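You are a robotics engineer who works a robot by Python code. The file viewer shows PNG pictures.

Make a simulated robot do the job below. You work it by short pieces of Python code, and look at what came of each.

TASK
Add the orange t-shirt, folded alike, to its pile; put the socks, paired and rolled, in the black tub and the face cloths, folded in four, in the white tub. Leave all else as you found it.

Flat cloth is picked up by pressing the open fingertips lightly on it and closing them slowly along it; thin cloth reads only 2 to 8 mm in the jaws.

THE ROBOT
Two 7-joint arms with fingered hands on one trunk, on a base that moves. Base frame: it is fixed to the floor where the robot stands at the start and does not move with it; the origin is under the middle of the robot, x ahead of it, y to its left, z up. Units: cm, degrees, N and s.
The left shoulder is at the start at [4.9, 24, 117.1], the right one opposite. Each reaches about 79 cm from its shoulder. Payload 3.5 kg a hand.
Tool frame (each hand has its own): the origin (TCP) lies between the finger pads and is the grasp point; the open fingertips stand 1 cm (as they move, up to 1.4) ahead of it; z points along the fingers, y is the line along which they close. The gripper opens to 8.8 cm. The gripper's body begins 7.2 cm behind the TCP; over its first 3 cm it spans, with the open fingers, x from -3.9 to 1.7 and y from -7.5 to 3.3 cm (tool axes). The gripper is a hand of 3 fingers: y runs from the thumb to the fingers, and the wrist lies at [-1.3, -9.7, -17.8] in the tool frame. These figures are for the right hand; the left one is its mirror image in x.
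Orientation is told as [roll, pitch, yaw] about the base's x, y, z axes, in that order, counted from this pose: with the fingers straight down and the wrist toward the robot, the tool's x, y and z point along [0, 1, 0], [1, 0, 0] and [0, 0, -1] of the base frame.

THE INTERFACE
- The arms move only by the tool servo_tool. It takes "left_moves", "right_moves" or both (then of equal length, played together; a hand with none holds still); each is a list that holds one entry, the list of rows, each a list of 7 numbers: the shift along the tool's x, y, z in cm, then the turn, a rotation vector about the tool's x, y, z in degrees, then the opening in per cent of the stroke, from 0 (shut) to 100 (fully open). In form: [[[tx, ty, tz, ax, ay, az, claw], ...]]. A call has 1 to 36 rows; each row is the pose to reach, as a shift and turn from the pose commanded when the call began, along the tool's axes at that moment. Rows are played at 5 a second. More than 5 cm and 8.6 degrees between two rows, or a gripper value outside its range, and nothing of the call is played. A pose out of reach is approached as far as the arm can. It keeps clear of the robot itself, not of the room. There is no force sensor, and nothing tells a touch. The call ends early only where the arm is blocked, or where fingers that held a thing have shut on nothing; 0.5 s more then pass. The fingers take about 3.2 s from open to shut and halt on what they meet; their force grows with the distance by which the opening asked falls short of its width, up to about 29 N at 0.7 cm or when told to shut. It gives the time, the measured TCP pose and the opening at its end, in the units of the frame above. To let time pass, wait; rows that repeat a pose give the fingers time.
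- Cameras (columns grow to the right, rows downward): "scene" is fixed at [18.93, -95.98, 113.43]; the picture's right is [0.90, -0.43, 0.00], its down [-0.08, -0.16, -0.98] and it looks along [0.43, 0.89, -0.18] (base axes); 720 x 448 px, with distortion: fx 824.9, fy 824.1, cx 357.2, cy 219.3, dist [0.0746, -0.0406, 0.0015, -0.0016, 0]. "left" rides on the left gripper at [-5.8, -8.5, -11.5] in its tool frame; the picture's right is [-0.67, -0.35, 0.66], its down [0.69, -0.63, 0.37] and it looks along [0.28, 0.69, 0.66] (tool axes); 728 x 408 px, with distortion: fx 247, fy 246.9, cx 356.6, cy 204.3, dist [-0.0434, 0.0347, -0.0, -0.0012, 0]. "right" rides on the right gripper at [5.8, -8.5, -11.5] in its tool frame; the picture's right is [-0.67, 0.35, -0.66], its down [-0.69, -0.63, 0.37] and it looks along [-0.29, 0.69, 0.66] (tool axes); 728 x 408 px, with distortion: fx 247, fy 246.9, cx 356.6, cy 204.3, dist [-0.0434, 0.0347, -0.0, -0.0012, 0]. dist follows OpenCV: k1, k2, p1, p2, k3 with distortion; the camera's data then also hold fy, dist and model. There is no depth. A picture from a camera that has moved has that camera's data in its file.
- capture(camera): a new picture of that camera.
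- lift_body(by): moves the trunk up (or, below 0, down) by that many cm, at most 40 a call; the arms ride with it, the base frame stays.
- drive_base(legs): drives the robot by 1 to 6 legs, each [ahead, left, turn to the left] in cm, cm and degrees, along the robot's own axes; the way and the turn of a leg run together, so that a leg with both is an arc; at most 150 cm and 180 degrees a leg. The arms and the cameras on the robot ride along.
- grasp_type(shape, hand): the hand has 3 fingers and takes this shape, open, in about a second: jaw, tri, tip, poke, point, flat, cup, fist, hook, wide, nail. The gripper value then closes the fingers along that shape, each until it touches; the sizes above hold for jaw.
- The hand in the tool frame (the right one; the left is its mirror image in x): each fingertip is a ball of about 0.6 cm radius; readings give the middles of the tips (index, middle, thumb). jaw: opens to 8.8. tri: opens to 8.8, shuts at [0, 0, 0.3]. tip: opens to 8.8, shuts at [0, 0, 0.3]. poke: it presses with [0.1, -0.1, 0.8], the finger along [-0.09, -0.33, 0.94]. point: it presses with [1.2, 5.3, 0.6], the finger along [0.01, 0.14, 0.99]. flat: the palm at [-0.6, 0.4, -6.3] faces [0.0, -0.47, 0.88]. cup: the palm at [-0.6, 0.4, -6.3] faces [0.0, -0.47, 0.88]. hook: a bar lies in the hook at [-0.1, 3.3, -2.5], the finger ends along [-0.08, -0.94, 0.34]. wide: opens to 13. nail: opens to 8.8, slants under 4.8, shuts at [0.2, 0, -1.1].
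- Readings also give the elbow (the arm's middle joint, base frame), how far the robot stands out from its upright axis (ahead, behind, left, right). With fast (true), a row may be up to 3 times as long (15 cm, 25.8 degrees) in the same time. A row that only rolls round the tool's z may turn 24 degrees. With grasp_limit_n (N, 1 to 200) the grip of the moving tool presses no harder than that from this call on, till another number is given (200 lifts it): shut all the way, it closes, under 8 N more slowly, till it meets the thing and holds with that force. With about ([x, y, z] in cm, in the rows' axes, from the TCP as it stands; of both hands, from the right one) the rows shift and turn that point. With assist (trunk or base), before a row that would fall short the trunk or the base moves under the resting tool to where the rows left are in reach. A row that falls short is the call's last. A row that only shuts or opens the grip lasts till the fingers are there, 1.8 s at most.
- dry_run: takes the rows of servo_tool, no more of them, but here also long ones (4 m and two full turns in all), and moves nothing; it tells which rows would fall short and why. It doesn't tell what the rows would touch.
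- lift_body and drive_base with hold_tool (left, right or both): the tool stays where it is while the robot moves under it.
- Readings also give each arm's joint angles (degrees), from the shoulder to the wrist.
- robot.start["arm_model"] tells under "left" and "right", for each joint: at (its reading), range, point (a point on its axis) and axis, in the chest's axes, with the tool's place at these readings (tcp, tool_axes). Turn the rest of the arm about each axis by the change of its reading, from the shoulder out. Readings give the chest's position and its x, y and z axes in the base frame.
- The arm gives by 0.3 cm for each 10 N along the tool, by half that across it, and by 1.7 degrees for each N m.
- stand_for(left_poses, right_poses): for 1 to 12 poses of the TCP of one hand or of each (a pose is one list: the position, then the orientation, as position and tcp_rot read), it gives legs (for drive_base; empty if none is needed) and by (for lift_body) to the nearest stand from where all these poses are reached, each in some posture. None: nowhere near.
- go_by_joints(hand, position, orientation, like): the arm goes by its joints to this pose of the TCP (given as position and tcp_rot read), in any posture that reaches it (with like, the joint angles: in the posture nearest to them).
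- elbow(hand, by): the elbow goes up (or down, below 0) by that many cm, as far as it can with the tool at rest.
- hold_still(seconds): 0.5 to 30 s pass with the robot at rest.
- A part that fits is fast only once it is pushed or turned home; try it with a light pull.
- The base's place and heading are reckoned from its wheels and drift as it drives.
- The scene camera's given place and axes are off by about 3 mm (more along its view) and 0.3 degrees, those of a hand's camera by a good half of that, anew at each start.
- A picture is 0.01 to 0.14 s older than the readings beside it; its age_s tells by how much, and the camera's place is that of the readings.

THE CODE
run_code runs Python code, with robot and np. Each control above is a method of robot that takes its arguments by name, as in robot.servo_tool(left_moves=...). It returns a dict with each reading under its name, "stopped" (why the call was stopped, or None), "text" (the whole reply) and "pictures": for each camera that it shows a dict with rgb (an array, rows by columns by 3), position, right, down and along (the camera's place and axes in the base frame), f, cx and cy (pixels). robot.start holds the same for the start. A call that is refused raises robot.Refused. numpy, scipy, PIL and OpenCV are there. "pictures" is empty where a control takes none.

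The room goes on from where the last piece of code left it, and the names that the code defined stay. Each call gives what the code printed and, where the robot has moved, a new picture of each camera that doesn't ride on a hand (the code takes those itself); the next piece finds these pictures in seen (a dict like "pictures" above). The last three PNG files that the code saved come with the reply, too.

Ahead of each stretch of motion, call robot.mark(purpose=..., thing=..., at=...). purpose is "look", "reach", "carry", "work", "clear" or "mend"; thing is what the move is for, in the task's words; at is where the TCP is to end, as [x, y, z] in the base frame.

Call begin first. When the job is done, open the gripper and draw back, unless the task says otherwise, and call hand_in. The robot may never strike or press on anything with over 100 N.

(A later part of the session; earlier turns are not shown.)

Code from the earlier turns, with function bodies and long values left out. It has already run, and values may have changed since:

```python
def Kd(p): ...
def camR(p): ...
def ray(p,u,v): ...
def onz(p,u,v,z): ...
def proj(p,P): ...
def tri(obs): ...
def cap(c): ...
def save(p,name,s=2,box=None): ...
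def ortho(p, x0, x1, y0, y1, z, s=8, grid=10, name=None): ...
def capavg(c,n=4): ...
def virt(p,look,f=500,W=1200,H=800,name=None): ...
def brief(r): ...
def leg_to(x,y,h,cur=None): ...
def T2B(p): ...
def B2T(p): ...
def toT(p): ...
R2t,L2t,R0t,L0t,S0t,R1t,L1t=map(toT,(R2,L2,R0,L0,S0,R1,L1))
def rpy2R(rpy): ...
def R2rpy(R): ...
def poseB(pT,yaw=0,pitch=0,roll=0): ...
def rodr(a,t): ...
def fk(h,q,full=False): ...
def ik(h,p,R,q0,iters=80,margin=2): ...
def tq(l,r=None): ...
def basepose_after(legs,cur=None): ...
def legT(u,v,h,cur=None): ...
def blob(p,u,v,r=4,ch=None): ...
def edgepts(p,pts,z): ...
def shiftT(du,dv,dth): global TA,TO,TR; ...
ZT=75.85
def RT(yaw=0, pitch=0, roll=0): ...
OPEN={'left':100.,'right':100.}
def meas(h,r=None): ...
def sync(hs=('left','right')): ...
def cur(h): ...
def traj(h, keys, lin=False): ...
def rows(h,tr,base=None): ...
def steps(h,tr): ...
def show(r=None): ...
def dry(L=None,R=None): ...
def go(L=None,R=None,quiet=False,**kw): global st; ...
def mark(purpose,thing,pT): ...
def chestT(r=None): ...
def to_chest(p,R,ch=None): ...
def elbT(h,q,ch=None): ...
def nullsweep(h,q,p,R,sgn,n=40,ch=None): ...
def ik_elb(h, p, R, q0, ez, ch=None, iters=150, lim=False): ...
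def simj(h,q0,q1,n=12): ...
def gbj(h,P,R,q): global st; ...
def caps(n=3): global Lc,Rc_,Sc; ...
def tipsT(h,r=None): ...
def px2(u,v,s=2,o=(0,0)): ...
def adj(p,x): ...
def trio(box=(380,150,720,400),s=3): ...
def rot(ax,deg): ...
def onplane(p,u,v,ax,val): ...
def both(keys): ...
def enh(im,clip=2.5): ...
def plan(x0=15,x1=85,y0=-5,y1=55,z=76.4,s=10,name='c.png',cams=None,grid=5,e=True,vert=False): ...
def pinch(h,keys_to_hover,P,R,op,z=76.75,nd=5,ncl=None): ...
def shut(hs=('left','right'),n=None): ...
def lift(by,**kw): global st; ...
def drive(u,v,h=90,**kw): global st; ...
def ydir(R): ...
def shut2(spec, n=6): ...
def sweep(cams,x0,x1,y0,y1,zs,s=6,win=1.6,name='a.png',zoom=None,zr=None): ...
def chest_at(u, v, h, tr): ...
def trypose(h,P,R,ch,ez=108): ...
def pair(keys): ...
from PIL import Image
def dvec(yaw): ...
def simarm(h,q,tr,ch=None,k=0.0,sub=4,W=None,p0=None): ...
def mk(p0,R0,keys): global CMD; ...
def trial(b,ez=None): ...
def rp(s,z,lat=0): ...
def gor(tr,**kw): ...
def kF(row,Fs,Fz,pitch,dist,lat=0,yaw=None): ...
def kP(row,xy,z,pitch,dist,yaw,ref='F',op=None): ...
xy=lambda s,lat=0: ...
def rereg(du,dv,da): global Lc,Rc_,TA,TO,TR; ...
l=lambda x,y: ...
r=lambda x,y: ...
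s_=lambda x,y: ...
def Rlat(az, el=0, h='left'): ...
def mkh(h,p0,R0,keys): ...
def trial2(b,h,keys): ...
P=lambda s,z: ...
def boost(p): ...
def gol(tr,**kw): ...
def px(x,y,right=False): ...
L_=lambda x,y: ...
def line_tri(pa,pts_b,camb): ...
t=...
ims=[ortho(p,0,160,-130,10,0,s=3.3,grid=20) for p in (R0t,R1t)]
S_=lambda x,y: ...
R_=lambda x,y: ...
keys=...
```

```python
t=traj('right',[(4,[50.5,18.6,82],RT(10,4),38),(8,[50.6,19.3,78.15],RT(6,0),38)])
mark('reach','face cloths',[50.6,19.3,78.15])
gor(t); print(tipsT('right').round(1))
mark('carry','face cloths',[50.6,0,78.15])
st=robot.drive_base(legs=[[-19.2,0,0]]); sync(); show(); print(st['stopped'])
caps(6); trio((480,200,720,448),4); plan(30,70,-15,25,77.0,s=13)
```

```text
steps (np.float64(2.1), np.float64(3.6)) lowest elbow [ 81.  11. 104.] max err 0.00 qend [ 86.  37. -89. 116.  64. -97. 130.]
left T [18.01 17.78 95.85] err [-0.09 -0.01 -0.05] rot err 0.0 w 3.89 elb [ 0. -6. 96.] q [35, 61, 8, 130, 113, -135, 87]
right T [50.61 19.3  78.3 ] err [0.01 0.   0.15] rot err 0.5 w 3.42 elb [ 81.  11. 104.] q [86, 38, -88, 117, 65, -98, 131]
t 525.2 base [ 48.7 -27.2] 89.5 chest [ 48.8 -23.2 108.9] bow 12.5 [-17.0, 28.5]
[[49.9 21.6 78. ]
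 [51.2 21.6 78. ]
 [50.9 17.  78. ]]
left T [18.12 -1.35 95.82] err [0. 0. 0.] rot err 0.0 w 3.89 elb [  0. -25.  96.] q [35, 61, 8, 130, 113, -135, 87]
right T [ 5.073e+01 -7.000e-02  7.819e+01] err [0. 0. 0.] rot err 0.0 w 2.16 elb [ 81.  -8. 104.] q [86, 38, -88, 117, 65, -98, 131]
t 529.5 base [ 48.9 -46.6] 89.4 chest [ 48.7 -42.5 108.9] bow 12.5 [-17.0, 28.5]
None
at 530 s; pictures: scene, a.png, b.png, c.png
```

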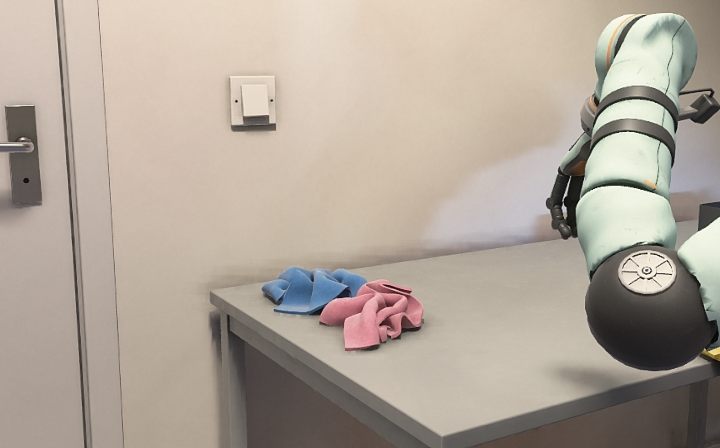

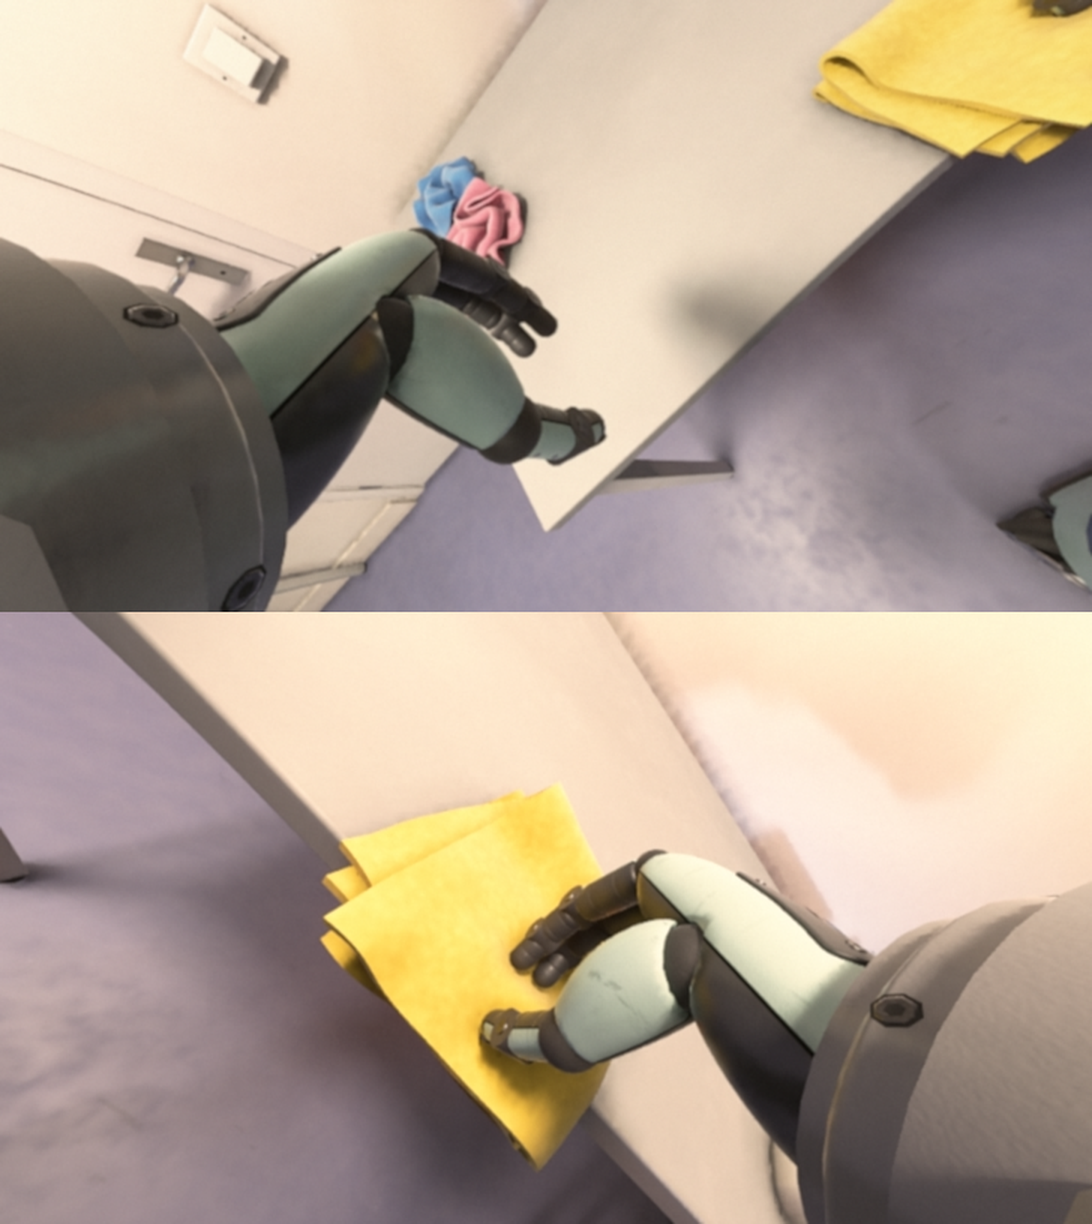

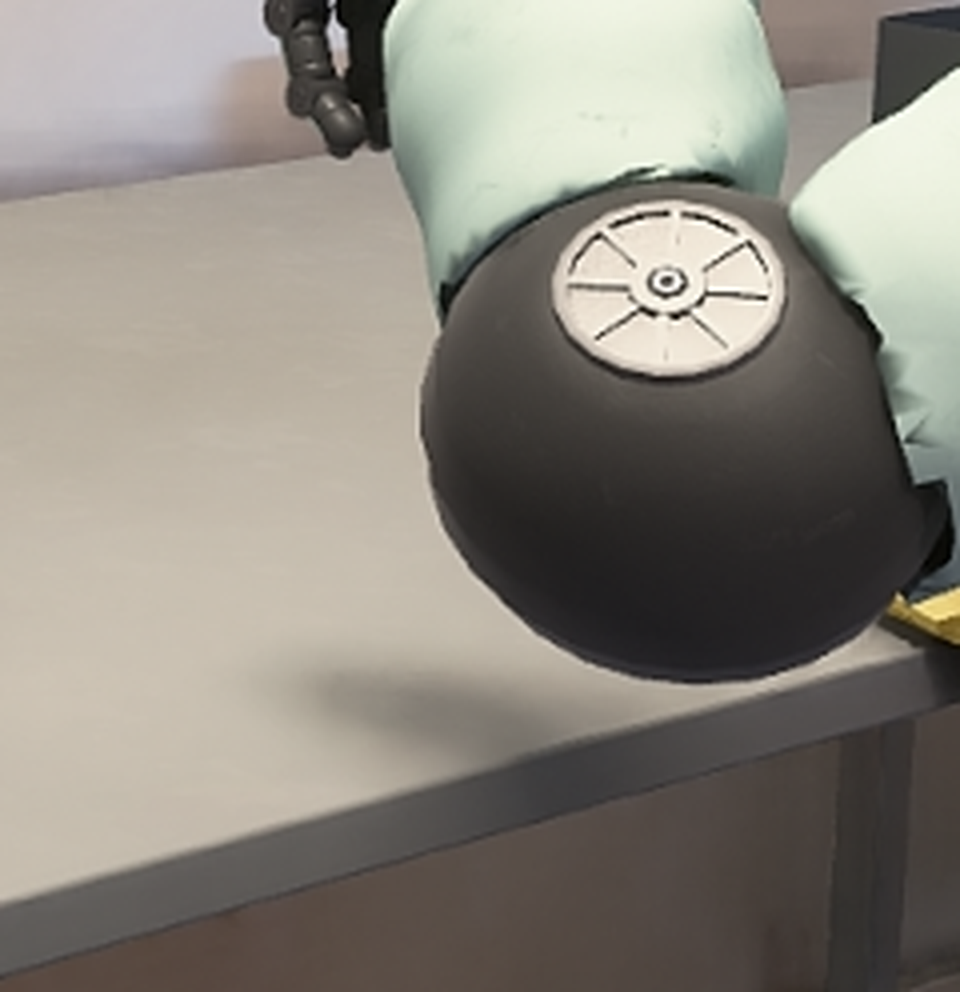

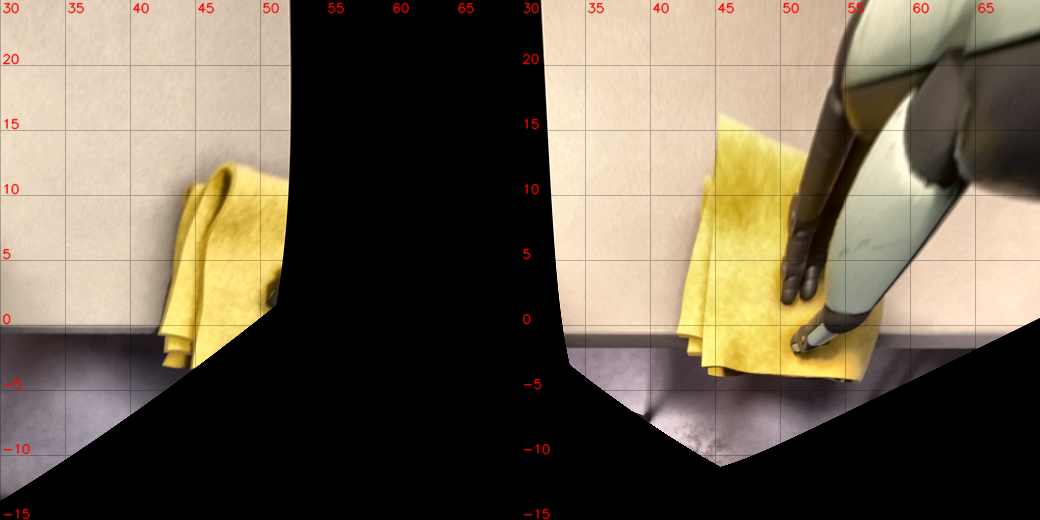

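```python
print('edge',onz(Rc_,*px(335,835,1),ZT).round(1),onz(Rc_,*px(600,1110,1),ZT).round(1))
OPEN['right']=38
U=50.0;Y=-2
k0=kP(2,(50.8,-2.6),3.6,3,4.5,4,'T')
k1=kP(6,(U,-6.6),2.2,20,5.8,Y,'T')
k2=kP(10,(U,-5.8),-1.3,38,6.2,Y,'T')
k3=kP(13,(U,-2.2),-0.3,40,5.4,Y,'T')
k4=kP(17,(U,-0.7),1.3,40,3.0,Y,'T')
k5=kP(20,(U,-0.7),1.4,40,2.6,Y,'T',op=0)
t=traj('right',[k0,k1,k2,k3,k4,k5,(21,None,None,0)],lin=True)
q=dry(None,t)
if 'every row is in reach' in q['text']:
    mark('reach','face cloths',k5[1]); gor(t,grasp_limit_n=14); print(tipsT('right').round(1))
    caps(6); trio((480,200,720,448),4)
```

```text
edge [41.5  0.1 75.8] [59.5  0.4 75.8]
right (np.float64(1.1), np.float64(4.5)) 21
every row is in reach
right fingertips at the last pose, as now bent (base frame): [[114.3, -22.3, 79.2], [115.7, -22.2, 79.3], [114.8, -24.9, 77.0]]
steps (np.float64(1.1), np.float64(4.5)) lowest elbow [ 76. -12.  93.] max err 0.04 qend [  77.   24. -102.  114.   42. -143.  171.]
left T [18.13 -1.37 95.84] err [ 0.01 -0.02  0.02] rot err 0.0 w 3.89 elb [  0. -25.  96.] q [35, 61, 8, 130, 113, -135, 87]
right T [50.01  0.09 78.31] err [-0.01 -0.01 -0.01] rot err 0.2 w 1.15 elb [ 79. -14.  90.] q [62, 26, -89, 115, 21, -133, 148]
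t 534.7 base [ 48.9 -46.6] 89.4 chest [ 48.7 -42.5 108.9] bow 12.5 [-17.0, 28.5]
[[49.5  1.  78.7]
 [50.9  1.1 78.8]
 [49.9 -0.4 77.6]]
at 535 s; pictures: scene, a.png, b.png
```

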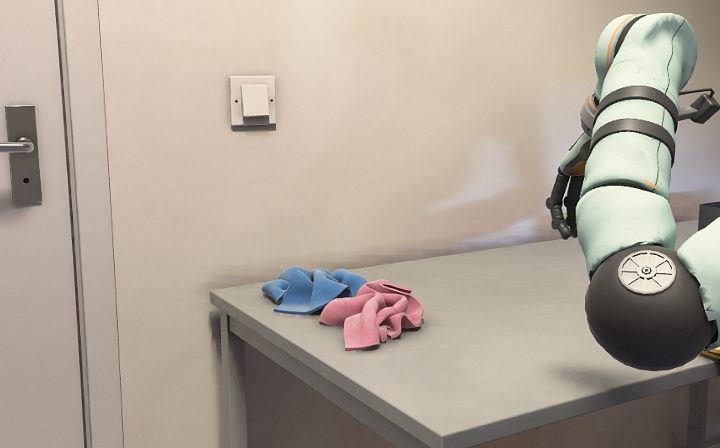

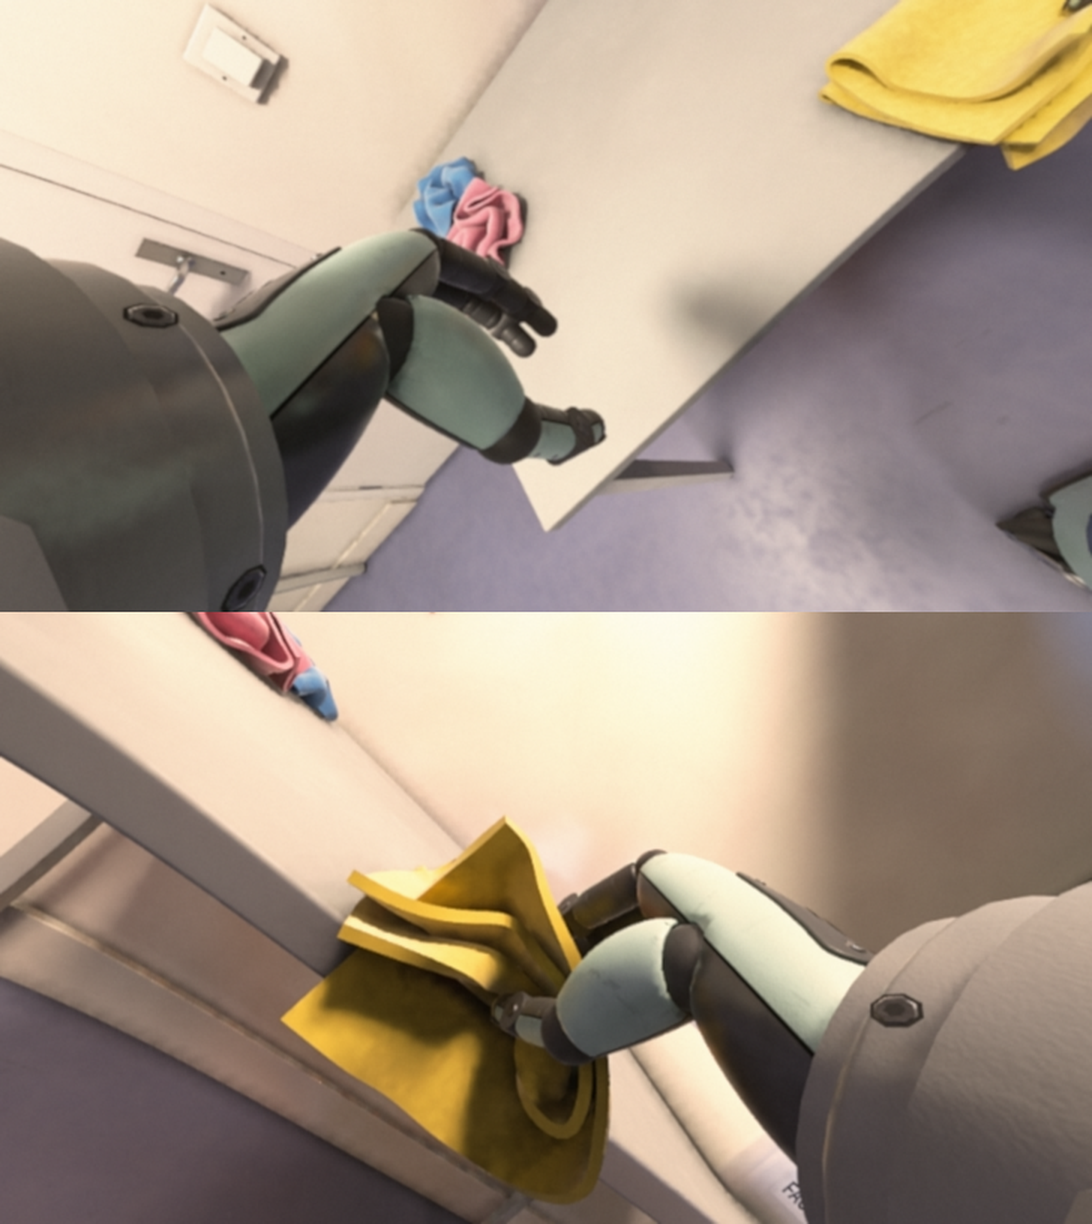

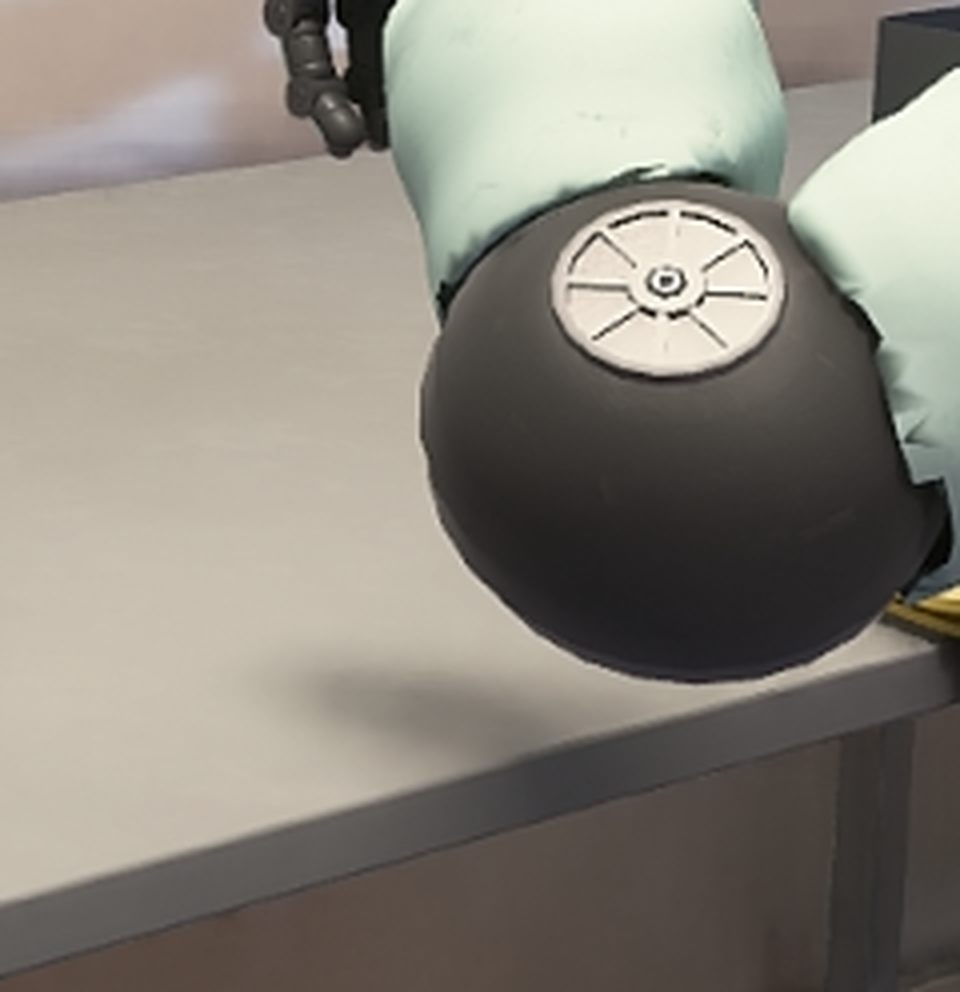

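```python
print('A corner',tri([(Rc_,*px(283,1019,1)),(Lc,*px(1014,168))]))
print('B corner',tri([(Rc_,*px(338,935,1)),(Lc,*px(1040,145))]))
print('C corner',tri([(Rc_,*px(350,878,1)),(Lc,*px(995,143))]))
for x,y in ((380,1085),(440,1135),(500,1180),(560,1203)):
    print([onplane(Rc_,*px(x,y,1),1,v).round(1) for v in (-2,-3,-4)])
save(Rc_,'a.png',4,(160,110,460,408)); save(Lc,'b.png',5,(530,0,728,130))
```

```text
A corner (array([44.38962665, -2.21271843, 73.18058265]), array([0.07, 0.07]))
B corner (array([43.73141943, -2.77689134, 76.68009578]), array([0.02, 0.02]))
C corner (array([42.79009761, -1.53395734, 77.77960983]), array([0.03, 0.03]))
[array([48.3, -2. , 72.9]), array([47.9, -3. , 73.7]), array([47.5, -4. , 74.4])]
[array([51.5, -2. , 72.6]), array([50.8, -3. , 73.4]), array([50.1, -4. , 74.1])]
[array([55. , -2. , 72.3]), array([54.1, -3. , 73.1]), array([53.1, -4. , 73.9])]
[array([58.2, -2. , 72.9]), array([57. , -3. , 73.7]), array([55.7, -4. , 74.5])]
at 535 s; pictures: a.png, b.png
```

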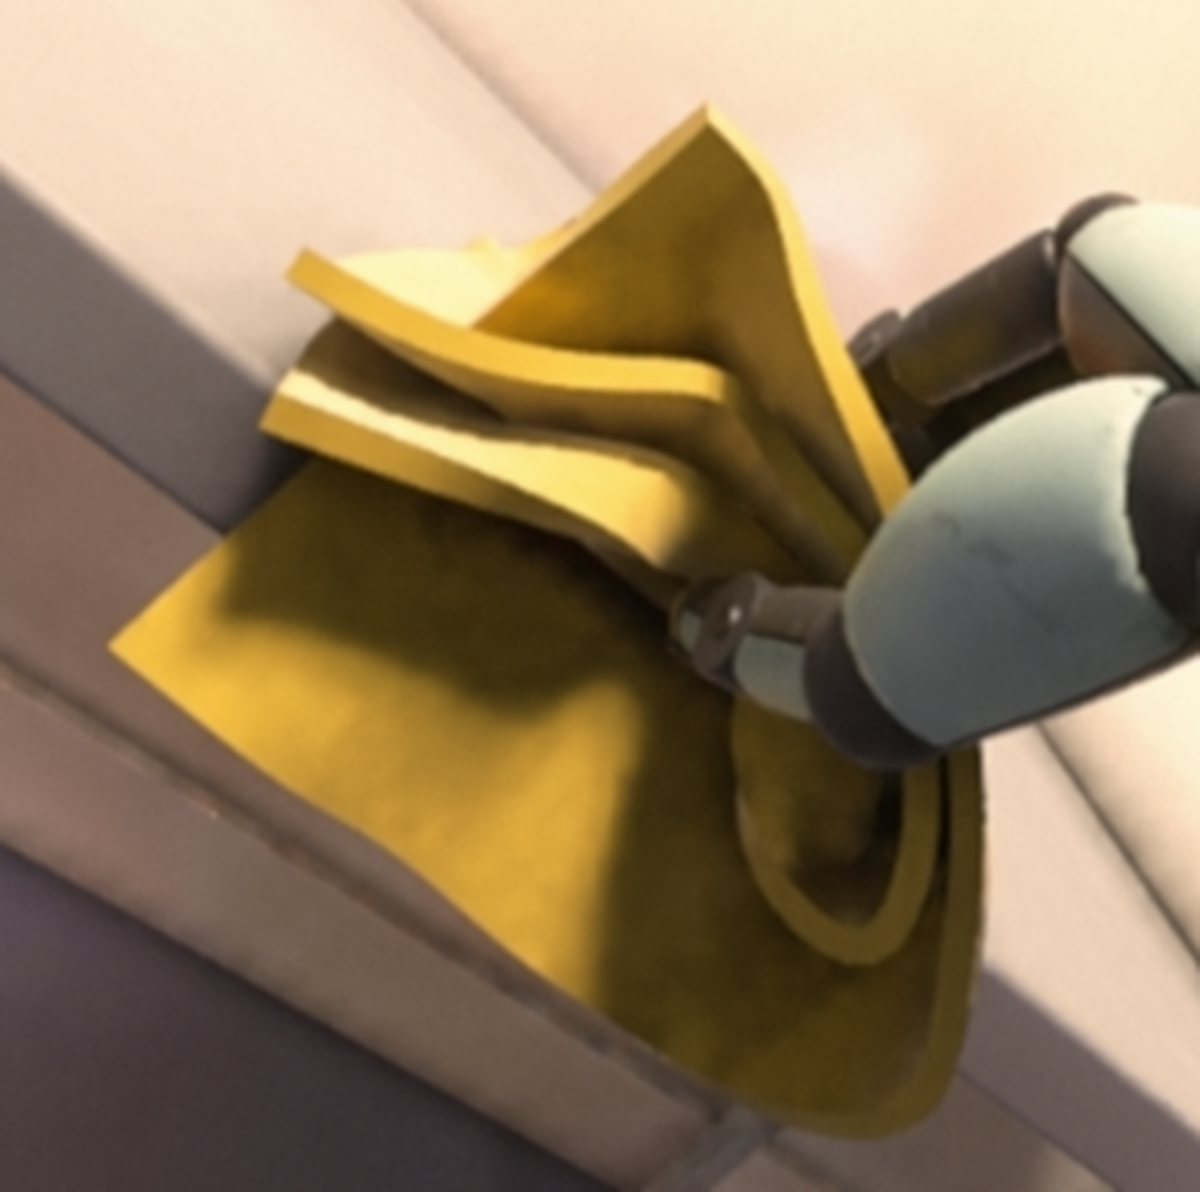

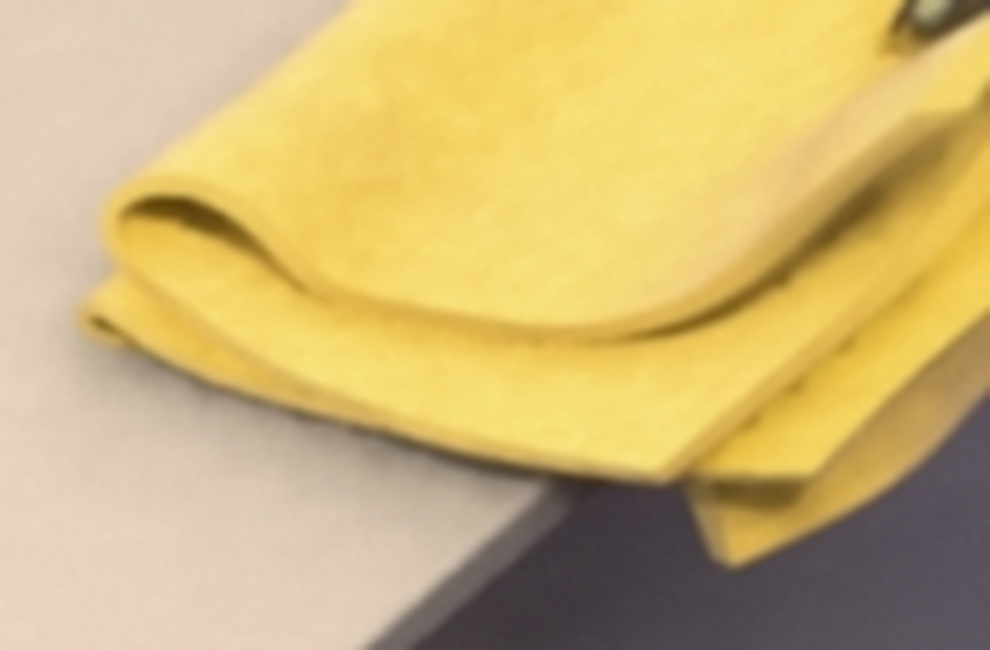

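```python
U=50.0;Y=2
k0=kP(3,(U,-3.0),1.0,42,5.0,Y,'T')
k1=kP(6,(U,-6.3),-0.5,46,7.5,Y,'T')
k2=kP(10,(U,-5.5),-4.6,50,9.9,Y,'T')
k3=kP(13,(U,-1.2),-4.4,50,9.9,Y,'T')
t=traj('right',[k0,k1,k2,k3],lin=True)
q=dry(None,t)
if 'every row is in reach' in q['text']:
    mark('mend','face cloths',[50,0,78.3]); gor(t); print(tipsT('right').round(1))
    caps(6); save(Rc_,'a.png',3,(120,60,480,408)); save(Lc,'b.png',5,(530,0,728,130))
```

```text
right (np.float64(1.4), np.float64(1.5)) 13
every row is in reach
right fingertips at the last pose, as now bent (base frame): [[114.1, -21.3, 76.0], [115.5, -21.2, 76.2], [114.7, -22.6, 74.7]]
steps (np.float64(1.4), np.float64(1.5)) lowest elbow [ 78. -15.  89.] max err 0.00 qend [  65.   25. -100.  104.    9. -126.  156.]
left T [18.13 -1.36 95.83] err [ 0.01 -0.01  0.01] rot err 0.0 w 3.89 elb [  0. -25.  96.] q [35, 61, 8, 130, 113, -135, 87]
right T [49.92  1.8  75.44] err [0.02 0.05 0.01] rot err 0.2 w 8.09 elb [ 79. -15.  90.] q [60, 25, -95, 105, 2, -122, 149]
t 537.8 base [ 48.9 -46.6] 89.4 chest [ 48.7 -42.5 108.9] bow 12.5 [-17.0, 28.5]
[[49.3  5.2 79.1]
 [50.7  5.4 79. ]
 [50.  -1.4 71.5]]
at 538 s; pictures: scene, a.png, b.png
```

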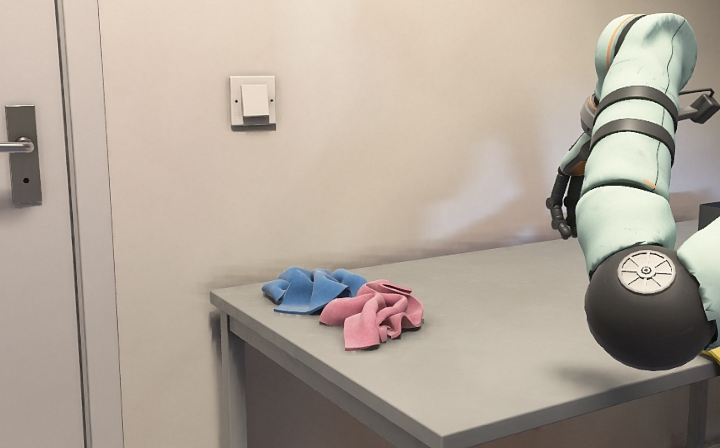

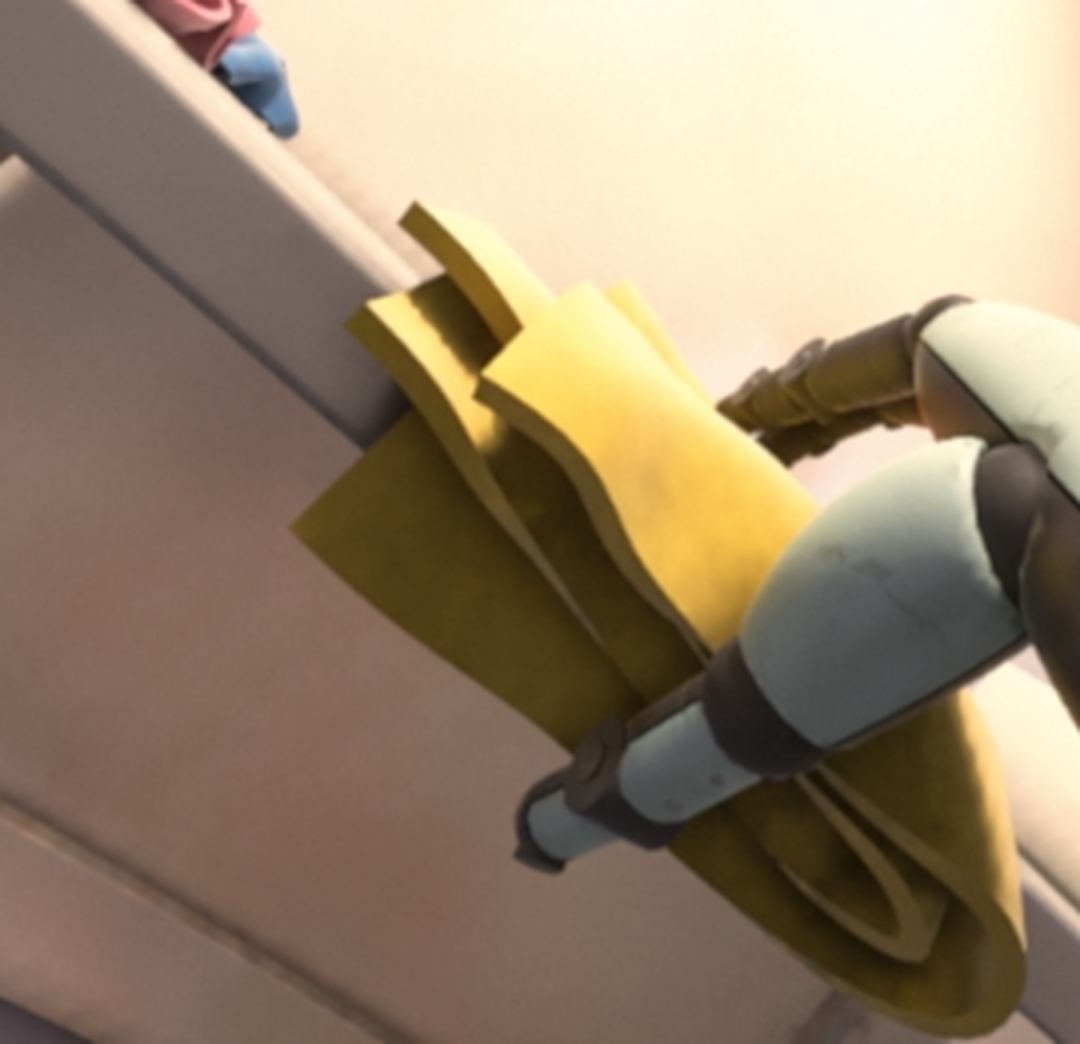

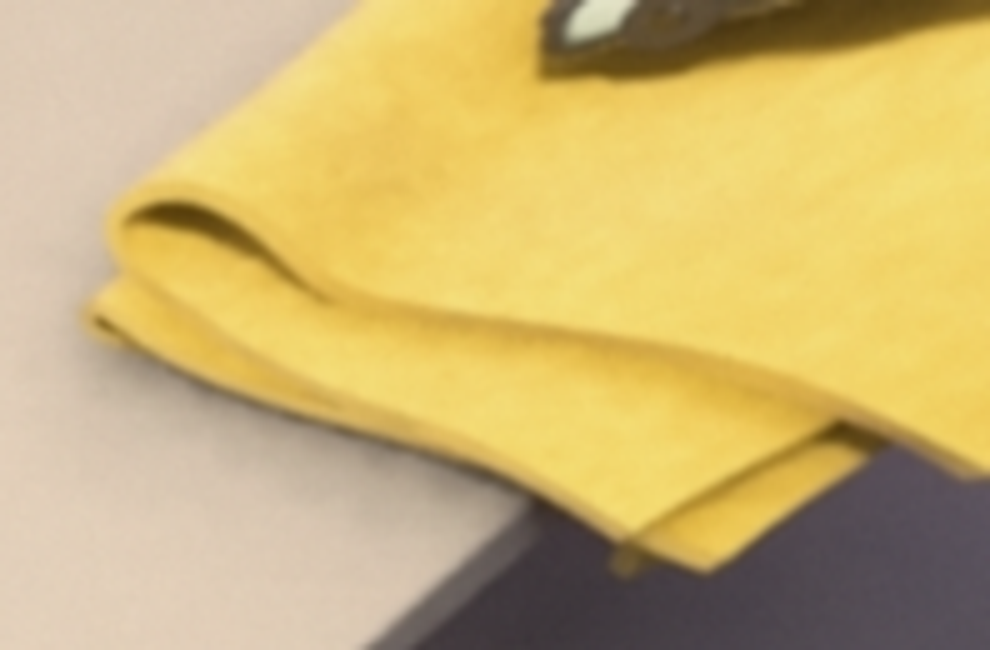

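```python
R_=lambda x,y:(Rc_,120+x/3,60+y/3); L_=lambda x,y:(Lc,530+x/5,y/5)
print('A',tri([R_(290,528),L_(622,574)]))
print('B',tri([R_(347,325),L_(708,572)]))
print('C',tri([R_(400,222),L_(625,545)]))
print('D',tri([R_(475,398),L_(972,478)]))
for x,y in ((400,630),(560,742),(680,860),(850,990),(960,1035)):
    print([onplane(*R_(x,y),1,v).round(1) for v in (-0.5,-1.2,-2,-3)])
for p in ([50,-1.4,71.5],[50,-2.7,72.3]): print(p,(proj(Rc_,np.array(p))-[120,60])*3)
for x,y in ((590,770),(760,720)): print([onplane(*R_(x,y),0,u).round(1) for u in (49.6,50)])
```

```text
A (array([44.23755956, -1.04884959, 72.38563076]), array([0.07, 0.07]))
B (array([42.96268755, -2.54495541, 75.2187339 ]), array([0., 0.]))
C (array([42.3157266 , -1.67468221, 76.63041951]), array([0.01, 0.01]))
D (array([44.71374462, -3.84164101, 75.7413025 ]), array([0.01, 0.01]))
[array([46.5, -0.5, 72. ]), array([46.4, -1.2, 72.2]), array([46.2, -2. , 72.5]), array([46.1, -3. , 72.9])]
[array([49.8, -0.5, 72.2]), array([49.5, -1.2, 72.4]), array([49.2, -2. , 72.7]), array([48.7, -3. , 73. ])]
[array([53.1, -0.5, 71.9]), array([52.6, -1.2, 72.1]), array([52.1, -2. , 72.4]), array([51.4, -3. , 72.8])]
[array([58. , -0.5, 71.9]), array([57.3, -1.2, 72.2]), array([56.4, -2. , 72.5]), array([55.3, -3. , 72.8])]
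[array([61. , -0.5, 72.6]), array([60.1, -1.2, 72.8]), array([59. , -2. , 73.1]), array([57.7, -3. , 73.4])]
[50, -1.4, 71.5] [542.89797296 810.5284909 ]
[50, -2.7, 72.3] [585.92220017 821.0977616 ]
[array([49.6, -2.5, 72.8]), array([50. , -1.6, 72.5])]
[array([49.6, -4.9, 75.3]), array([50. , -4.3, 75.2])]
at 538 s; pictures: none, as the robot has not moved
```

```python
p,Rm=cur('right')
t=traj('right',[(2,p+[0,-2.0,0.1],Rm,None),(4,p+[0,-2.6,-1.15],Rm,None),(8,p+[0,-0.7,-1.15],Rm,None),(10,p+[0,-0.9,0.4],Rm,None)],lin=True)
gor(t); print(tipsT('right').round(1))
caps(6); save(Rc_,'a.png',3,(120,60,480,408)); save(Lc,'b.png',5,(530,0,728,130))
```

```text
steps (np.float64(1.0), np.float64(0.0)) lowest elbow [ 79. -16.  88.] max err 0.00 qend [  60.   25.  -95.  106.    2. -124.  149.]
left T [18.12 -1.37 95.84] err [-0.   -0.02  0.02] rot err 0.1 w 3.89 elb [  0. -25.  96.] q [35, 61, 8, 130, 113, -135, 87]
right T [49.9   0.87 75.89] err [0.   0.02 0.06] rot err 0.2 w 7.98 elb [ 79. -15.  89.] q [60, 26, -95, 107, 2, -124, 149]
t 542.9 base [ 48.9 -46.6] 89.4 chest [ 48.7 -42.5 108.9] bow 12.5 [-17.0, 28.5]
[[49.2  4.1 79.5]
 [50.7  4.3 79.4]
 [50.  -2.3 72. ]]
at 544 s; pictures: scene, a.png, b.png
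```

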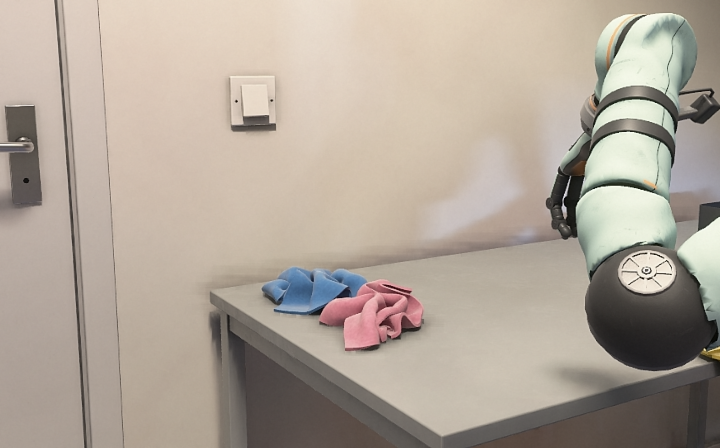

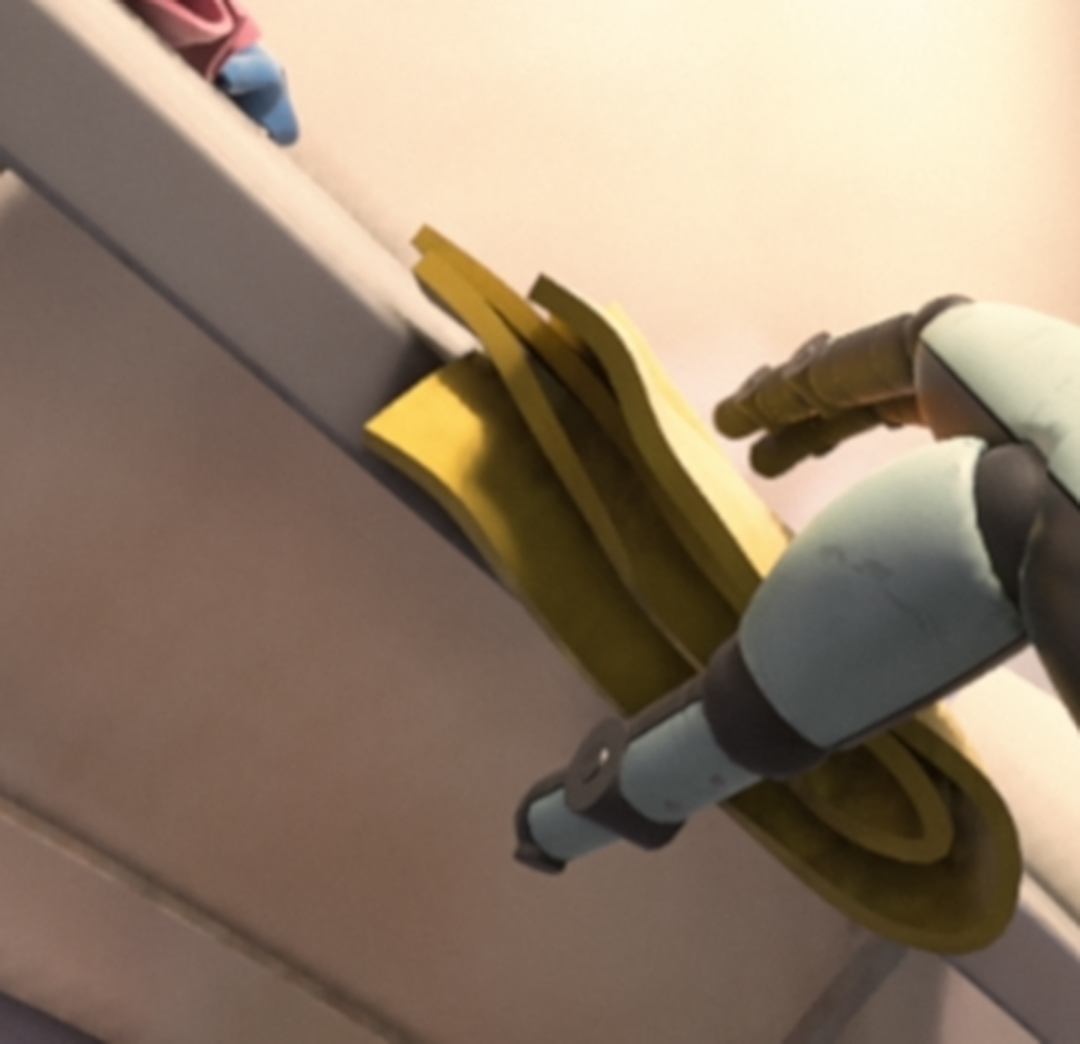

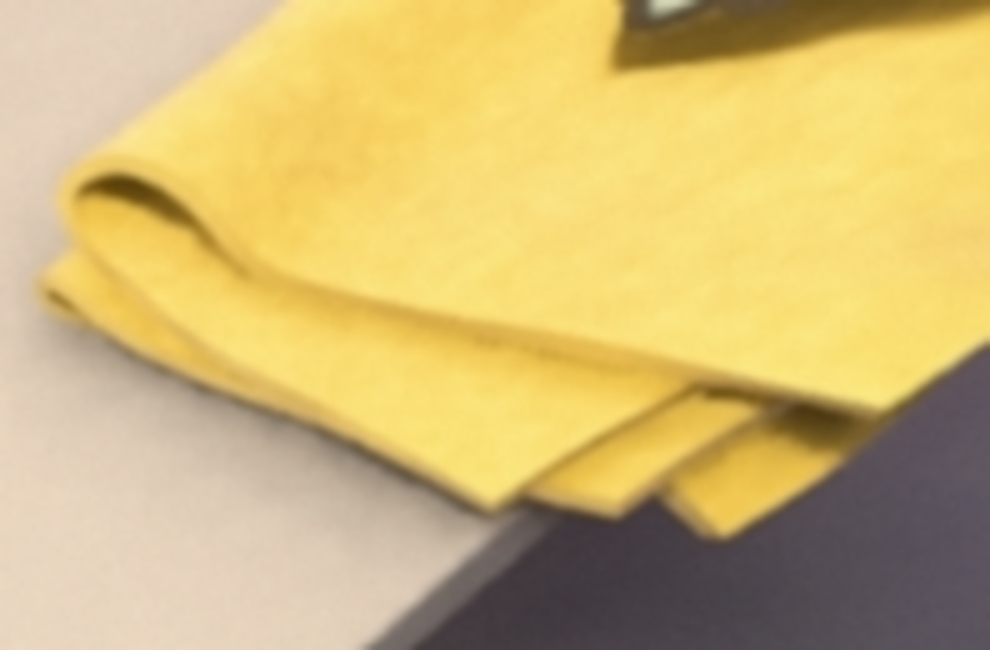

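```python
print('A',tri([R_(365,432),L_(718,538)]))
print('B',tri([R_(415,270),L_(612,517)]))
print('C',tri([R_(413,240),L_(490,512)]))
print('D',tri([R_(532,293),L_(880,415)]))
for nm,pts in (('A',((520,595),(625,715),(725,810),(880,930))),('B',((630,595),(700,665))),('D',((690,520),(750,600)))):
  for x,y in pts:
    print(nm,[onplane(*R_(x,y),1,v).round(1) for v in (-0.5,-1.2,-2,-3)])
```

```text
A (array([43.97064418, -2.04930191, 74.52445076]), array([0.01, 0.01]))
B (array([42.68183179, -1.183368  , 76.71213827]), array([0.01, 0.01]))
C (array([42.11152586,  0.16878466, 77.06510922]), array([0.02, 0.02]))
D (array([44.24245659, -2.72414372, 77.64711604]), array([0.01, 0.01]))
A [array([47.7, -0.5, 73.9]), array([47.5, -1.2, 74. ]), array([47.3, -2. , 74.2]), array([47.1, -3. , 74.4])]
A [array([50.7, -0.5, 73.4]), array([50.4, -1.2, 73.6]), array([50.1, -2. , 73.8]), array([49.6, -3. , 74.1])]
A [array([53.7, -0.5, 73.3]), array([53.2, -1.2, 73.4]), array([52.7, -2. , 73.7]), array([52. , -3. , 73.9])]
A [array([58.6, -0.5, 73.4]), array([57.8, -1.2, 73.6]), array([57. , -2. , 73.8]), array([56., -3., 74.])]
B [array([49.2, -0.5, 75.1]), array([48.9, -1.2, 75.2]), array([48.7, -2. , 75.3]), array([48.3, -3. , 75.5])]
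B [array([51.2, -0.5, 75. ]), array([50.8, -1.2, 75.1]), array([50.4, -2. , 75.2]), array([49.9, -3. , 75.4])]
D [array([49. , -0.5, 76.9]), array([48.8, -1.2, 76.9]), array([48.5, -2. , 76.9]), array([48.2, -3. , 76.9])]
D [array([51. , -0.5, 76.6]), array([50.7, -1.2, 76.6]), array([50.3, -2. , 76.6]), array([49.8, -3. , 76.6])]
at 544 s; pictures: none, as the robot has not moved
```

```python
U=50.0;Y=4
k0=kP(4,(U,-2.6),-3.7,62,7.8,Y,'T')
k1=kP(8,(U,-0.8),-3.5,68,7.0,Y,'T')
k2=kP(12,(U,-0.8),-0.6,66,5.0,Y,'T')
t=traj('right',[k0,k1,k2],lin=True)
q=dry(None,t)
if 'every row is in reach' in q['text']:
    gor(t); print(tipsT('right').round(1))
    caps(6); save(Rc_,'a.png',3,(120,60,480,408)); save(Lc,'b.png',5,(530,0,728,130))
```

```text
right (np.float64(0.5), np.float64(3.0)) 12
every row is in reach
right fingertips at the last pose, as now bent (base frame): [[114.0, -21.8, 82.1], [115.4, -21.5, 82.2], [114.9, -25.9, 73.1]]
steps (np.float64(0.5), np.float64(3.0)) lowest elbow [ 77. -16.  87.] max err 0.00 qend [  58.   24. -100.  101.  -11. -130.  156.]
left T [18.13 -1.37 95.83] err [ 0.01 -0.02  0.01] rot err 0.0 w 3.89 elb [  0. -25.  96.] q [35, 60, 8, 130, 113, -135, 87]
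right T [ 4.994e+01 -7.000e-02  7.771e+01] err [-0.01 -0.01  0.05] rot err 0.2 w 3.95 elb [ 79. -17.  87.] q [54, 24, -96, 101, -19, -125, 150]
t 548.4 base [ 48.9 -46.6] 89.4 chest [ 48.7 -42.5 108.9] bow 12.4 [-17.0, 28.5]
[[49.4  1.1 79.7]
 [50.8  1.3 80. ]
 [50.  -1.  75.2]]
at 548 s; pictures: scene, a.png, b.png
```

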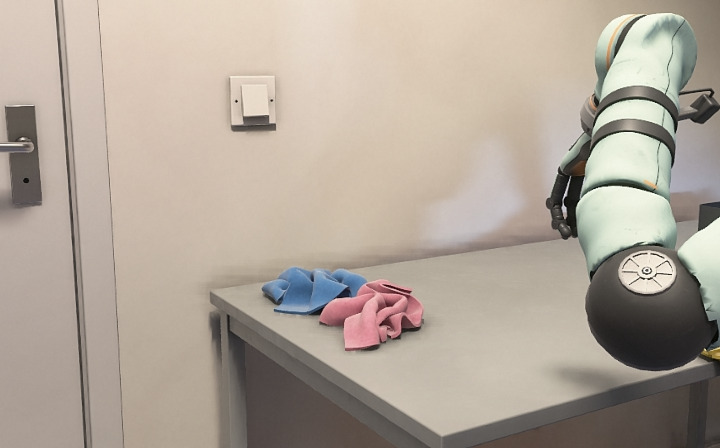

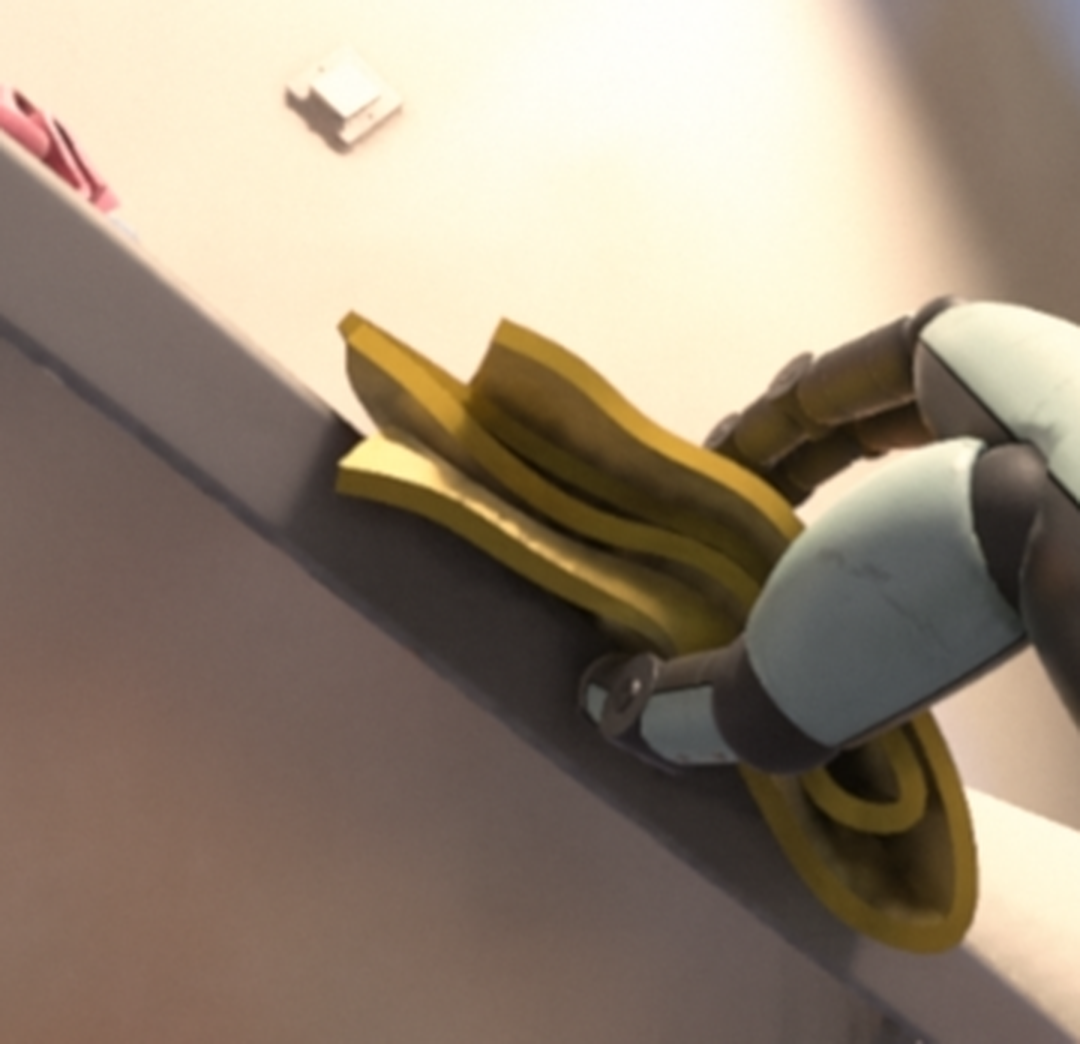

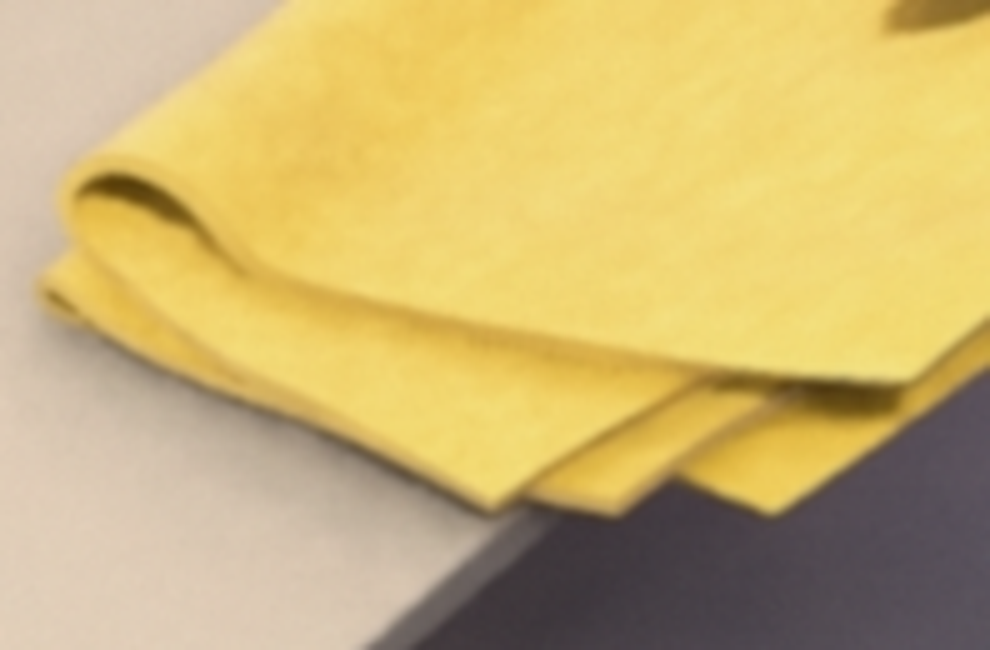

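```python
k0=kP(3,(U,-0.9),1.0,64,4.8,Y,'T')
k1=kP(6,(U,0.3),1.3,62,4.4,Y,'T')
k2=kP(9,(U,0.4),1.3,62,2.9,Y,'T')
k3=kP(12,(U,0.4),1.3,62,2.6,Y,'T',op=0)
t=traj('right',[k0,k1,k2,k3,(13,None,None,0)],lin=True)
gor(t,grasp_limit_n=14); print(tipsT('right').round(1))
caps(6); save(Rc_,'a.png',3,(120,60,480,408)); save(Lc,'b.png',5,(530,0,728,130))
```

```text
steps (np.float64(0.5), np.float64(0.7)) lowest elbow [ 79. -17.  87.] max err 0.00 qend [  56.   26.  -95.  104.  -14. -122.  147.]
left T [18.13 -1.37 95.84] err [ 0.01 -0.02  0.02] rot err 0.0 w 3.89 elb [  0. -25.  96.] q [35, 60, 8, 130, 113, -135, 87]
right T [49.95  0.76 78.54] err [-0.03  0.01  0.1 ] rot err 0.3 w 1.32 elb [ 80. -16.  88.] q [57, 26, -95, 105, -14, -123, 147]
t 551.8 base [ 48.9 -46.6] 89.4 chest [ 48.7 -42.5 108.9] bow 12.4 [-17.0, 28.5]
[[49.5  1.4 79.3]
 [50.8  1.5 79.4]
 [50.   0.3 77.6]]
at 552 s; pictures: scene, a.png, b.png
```

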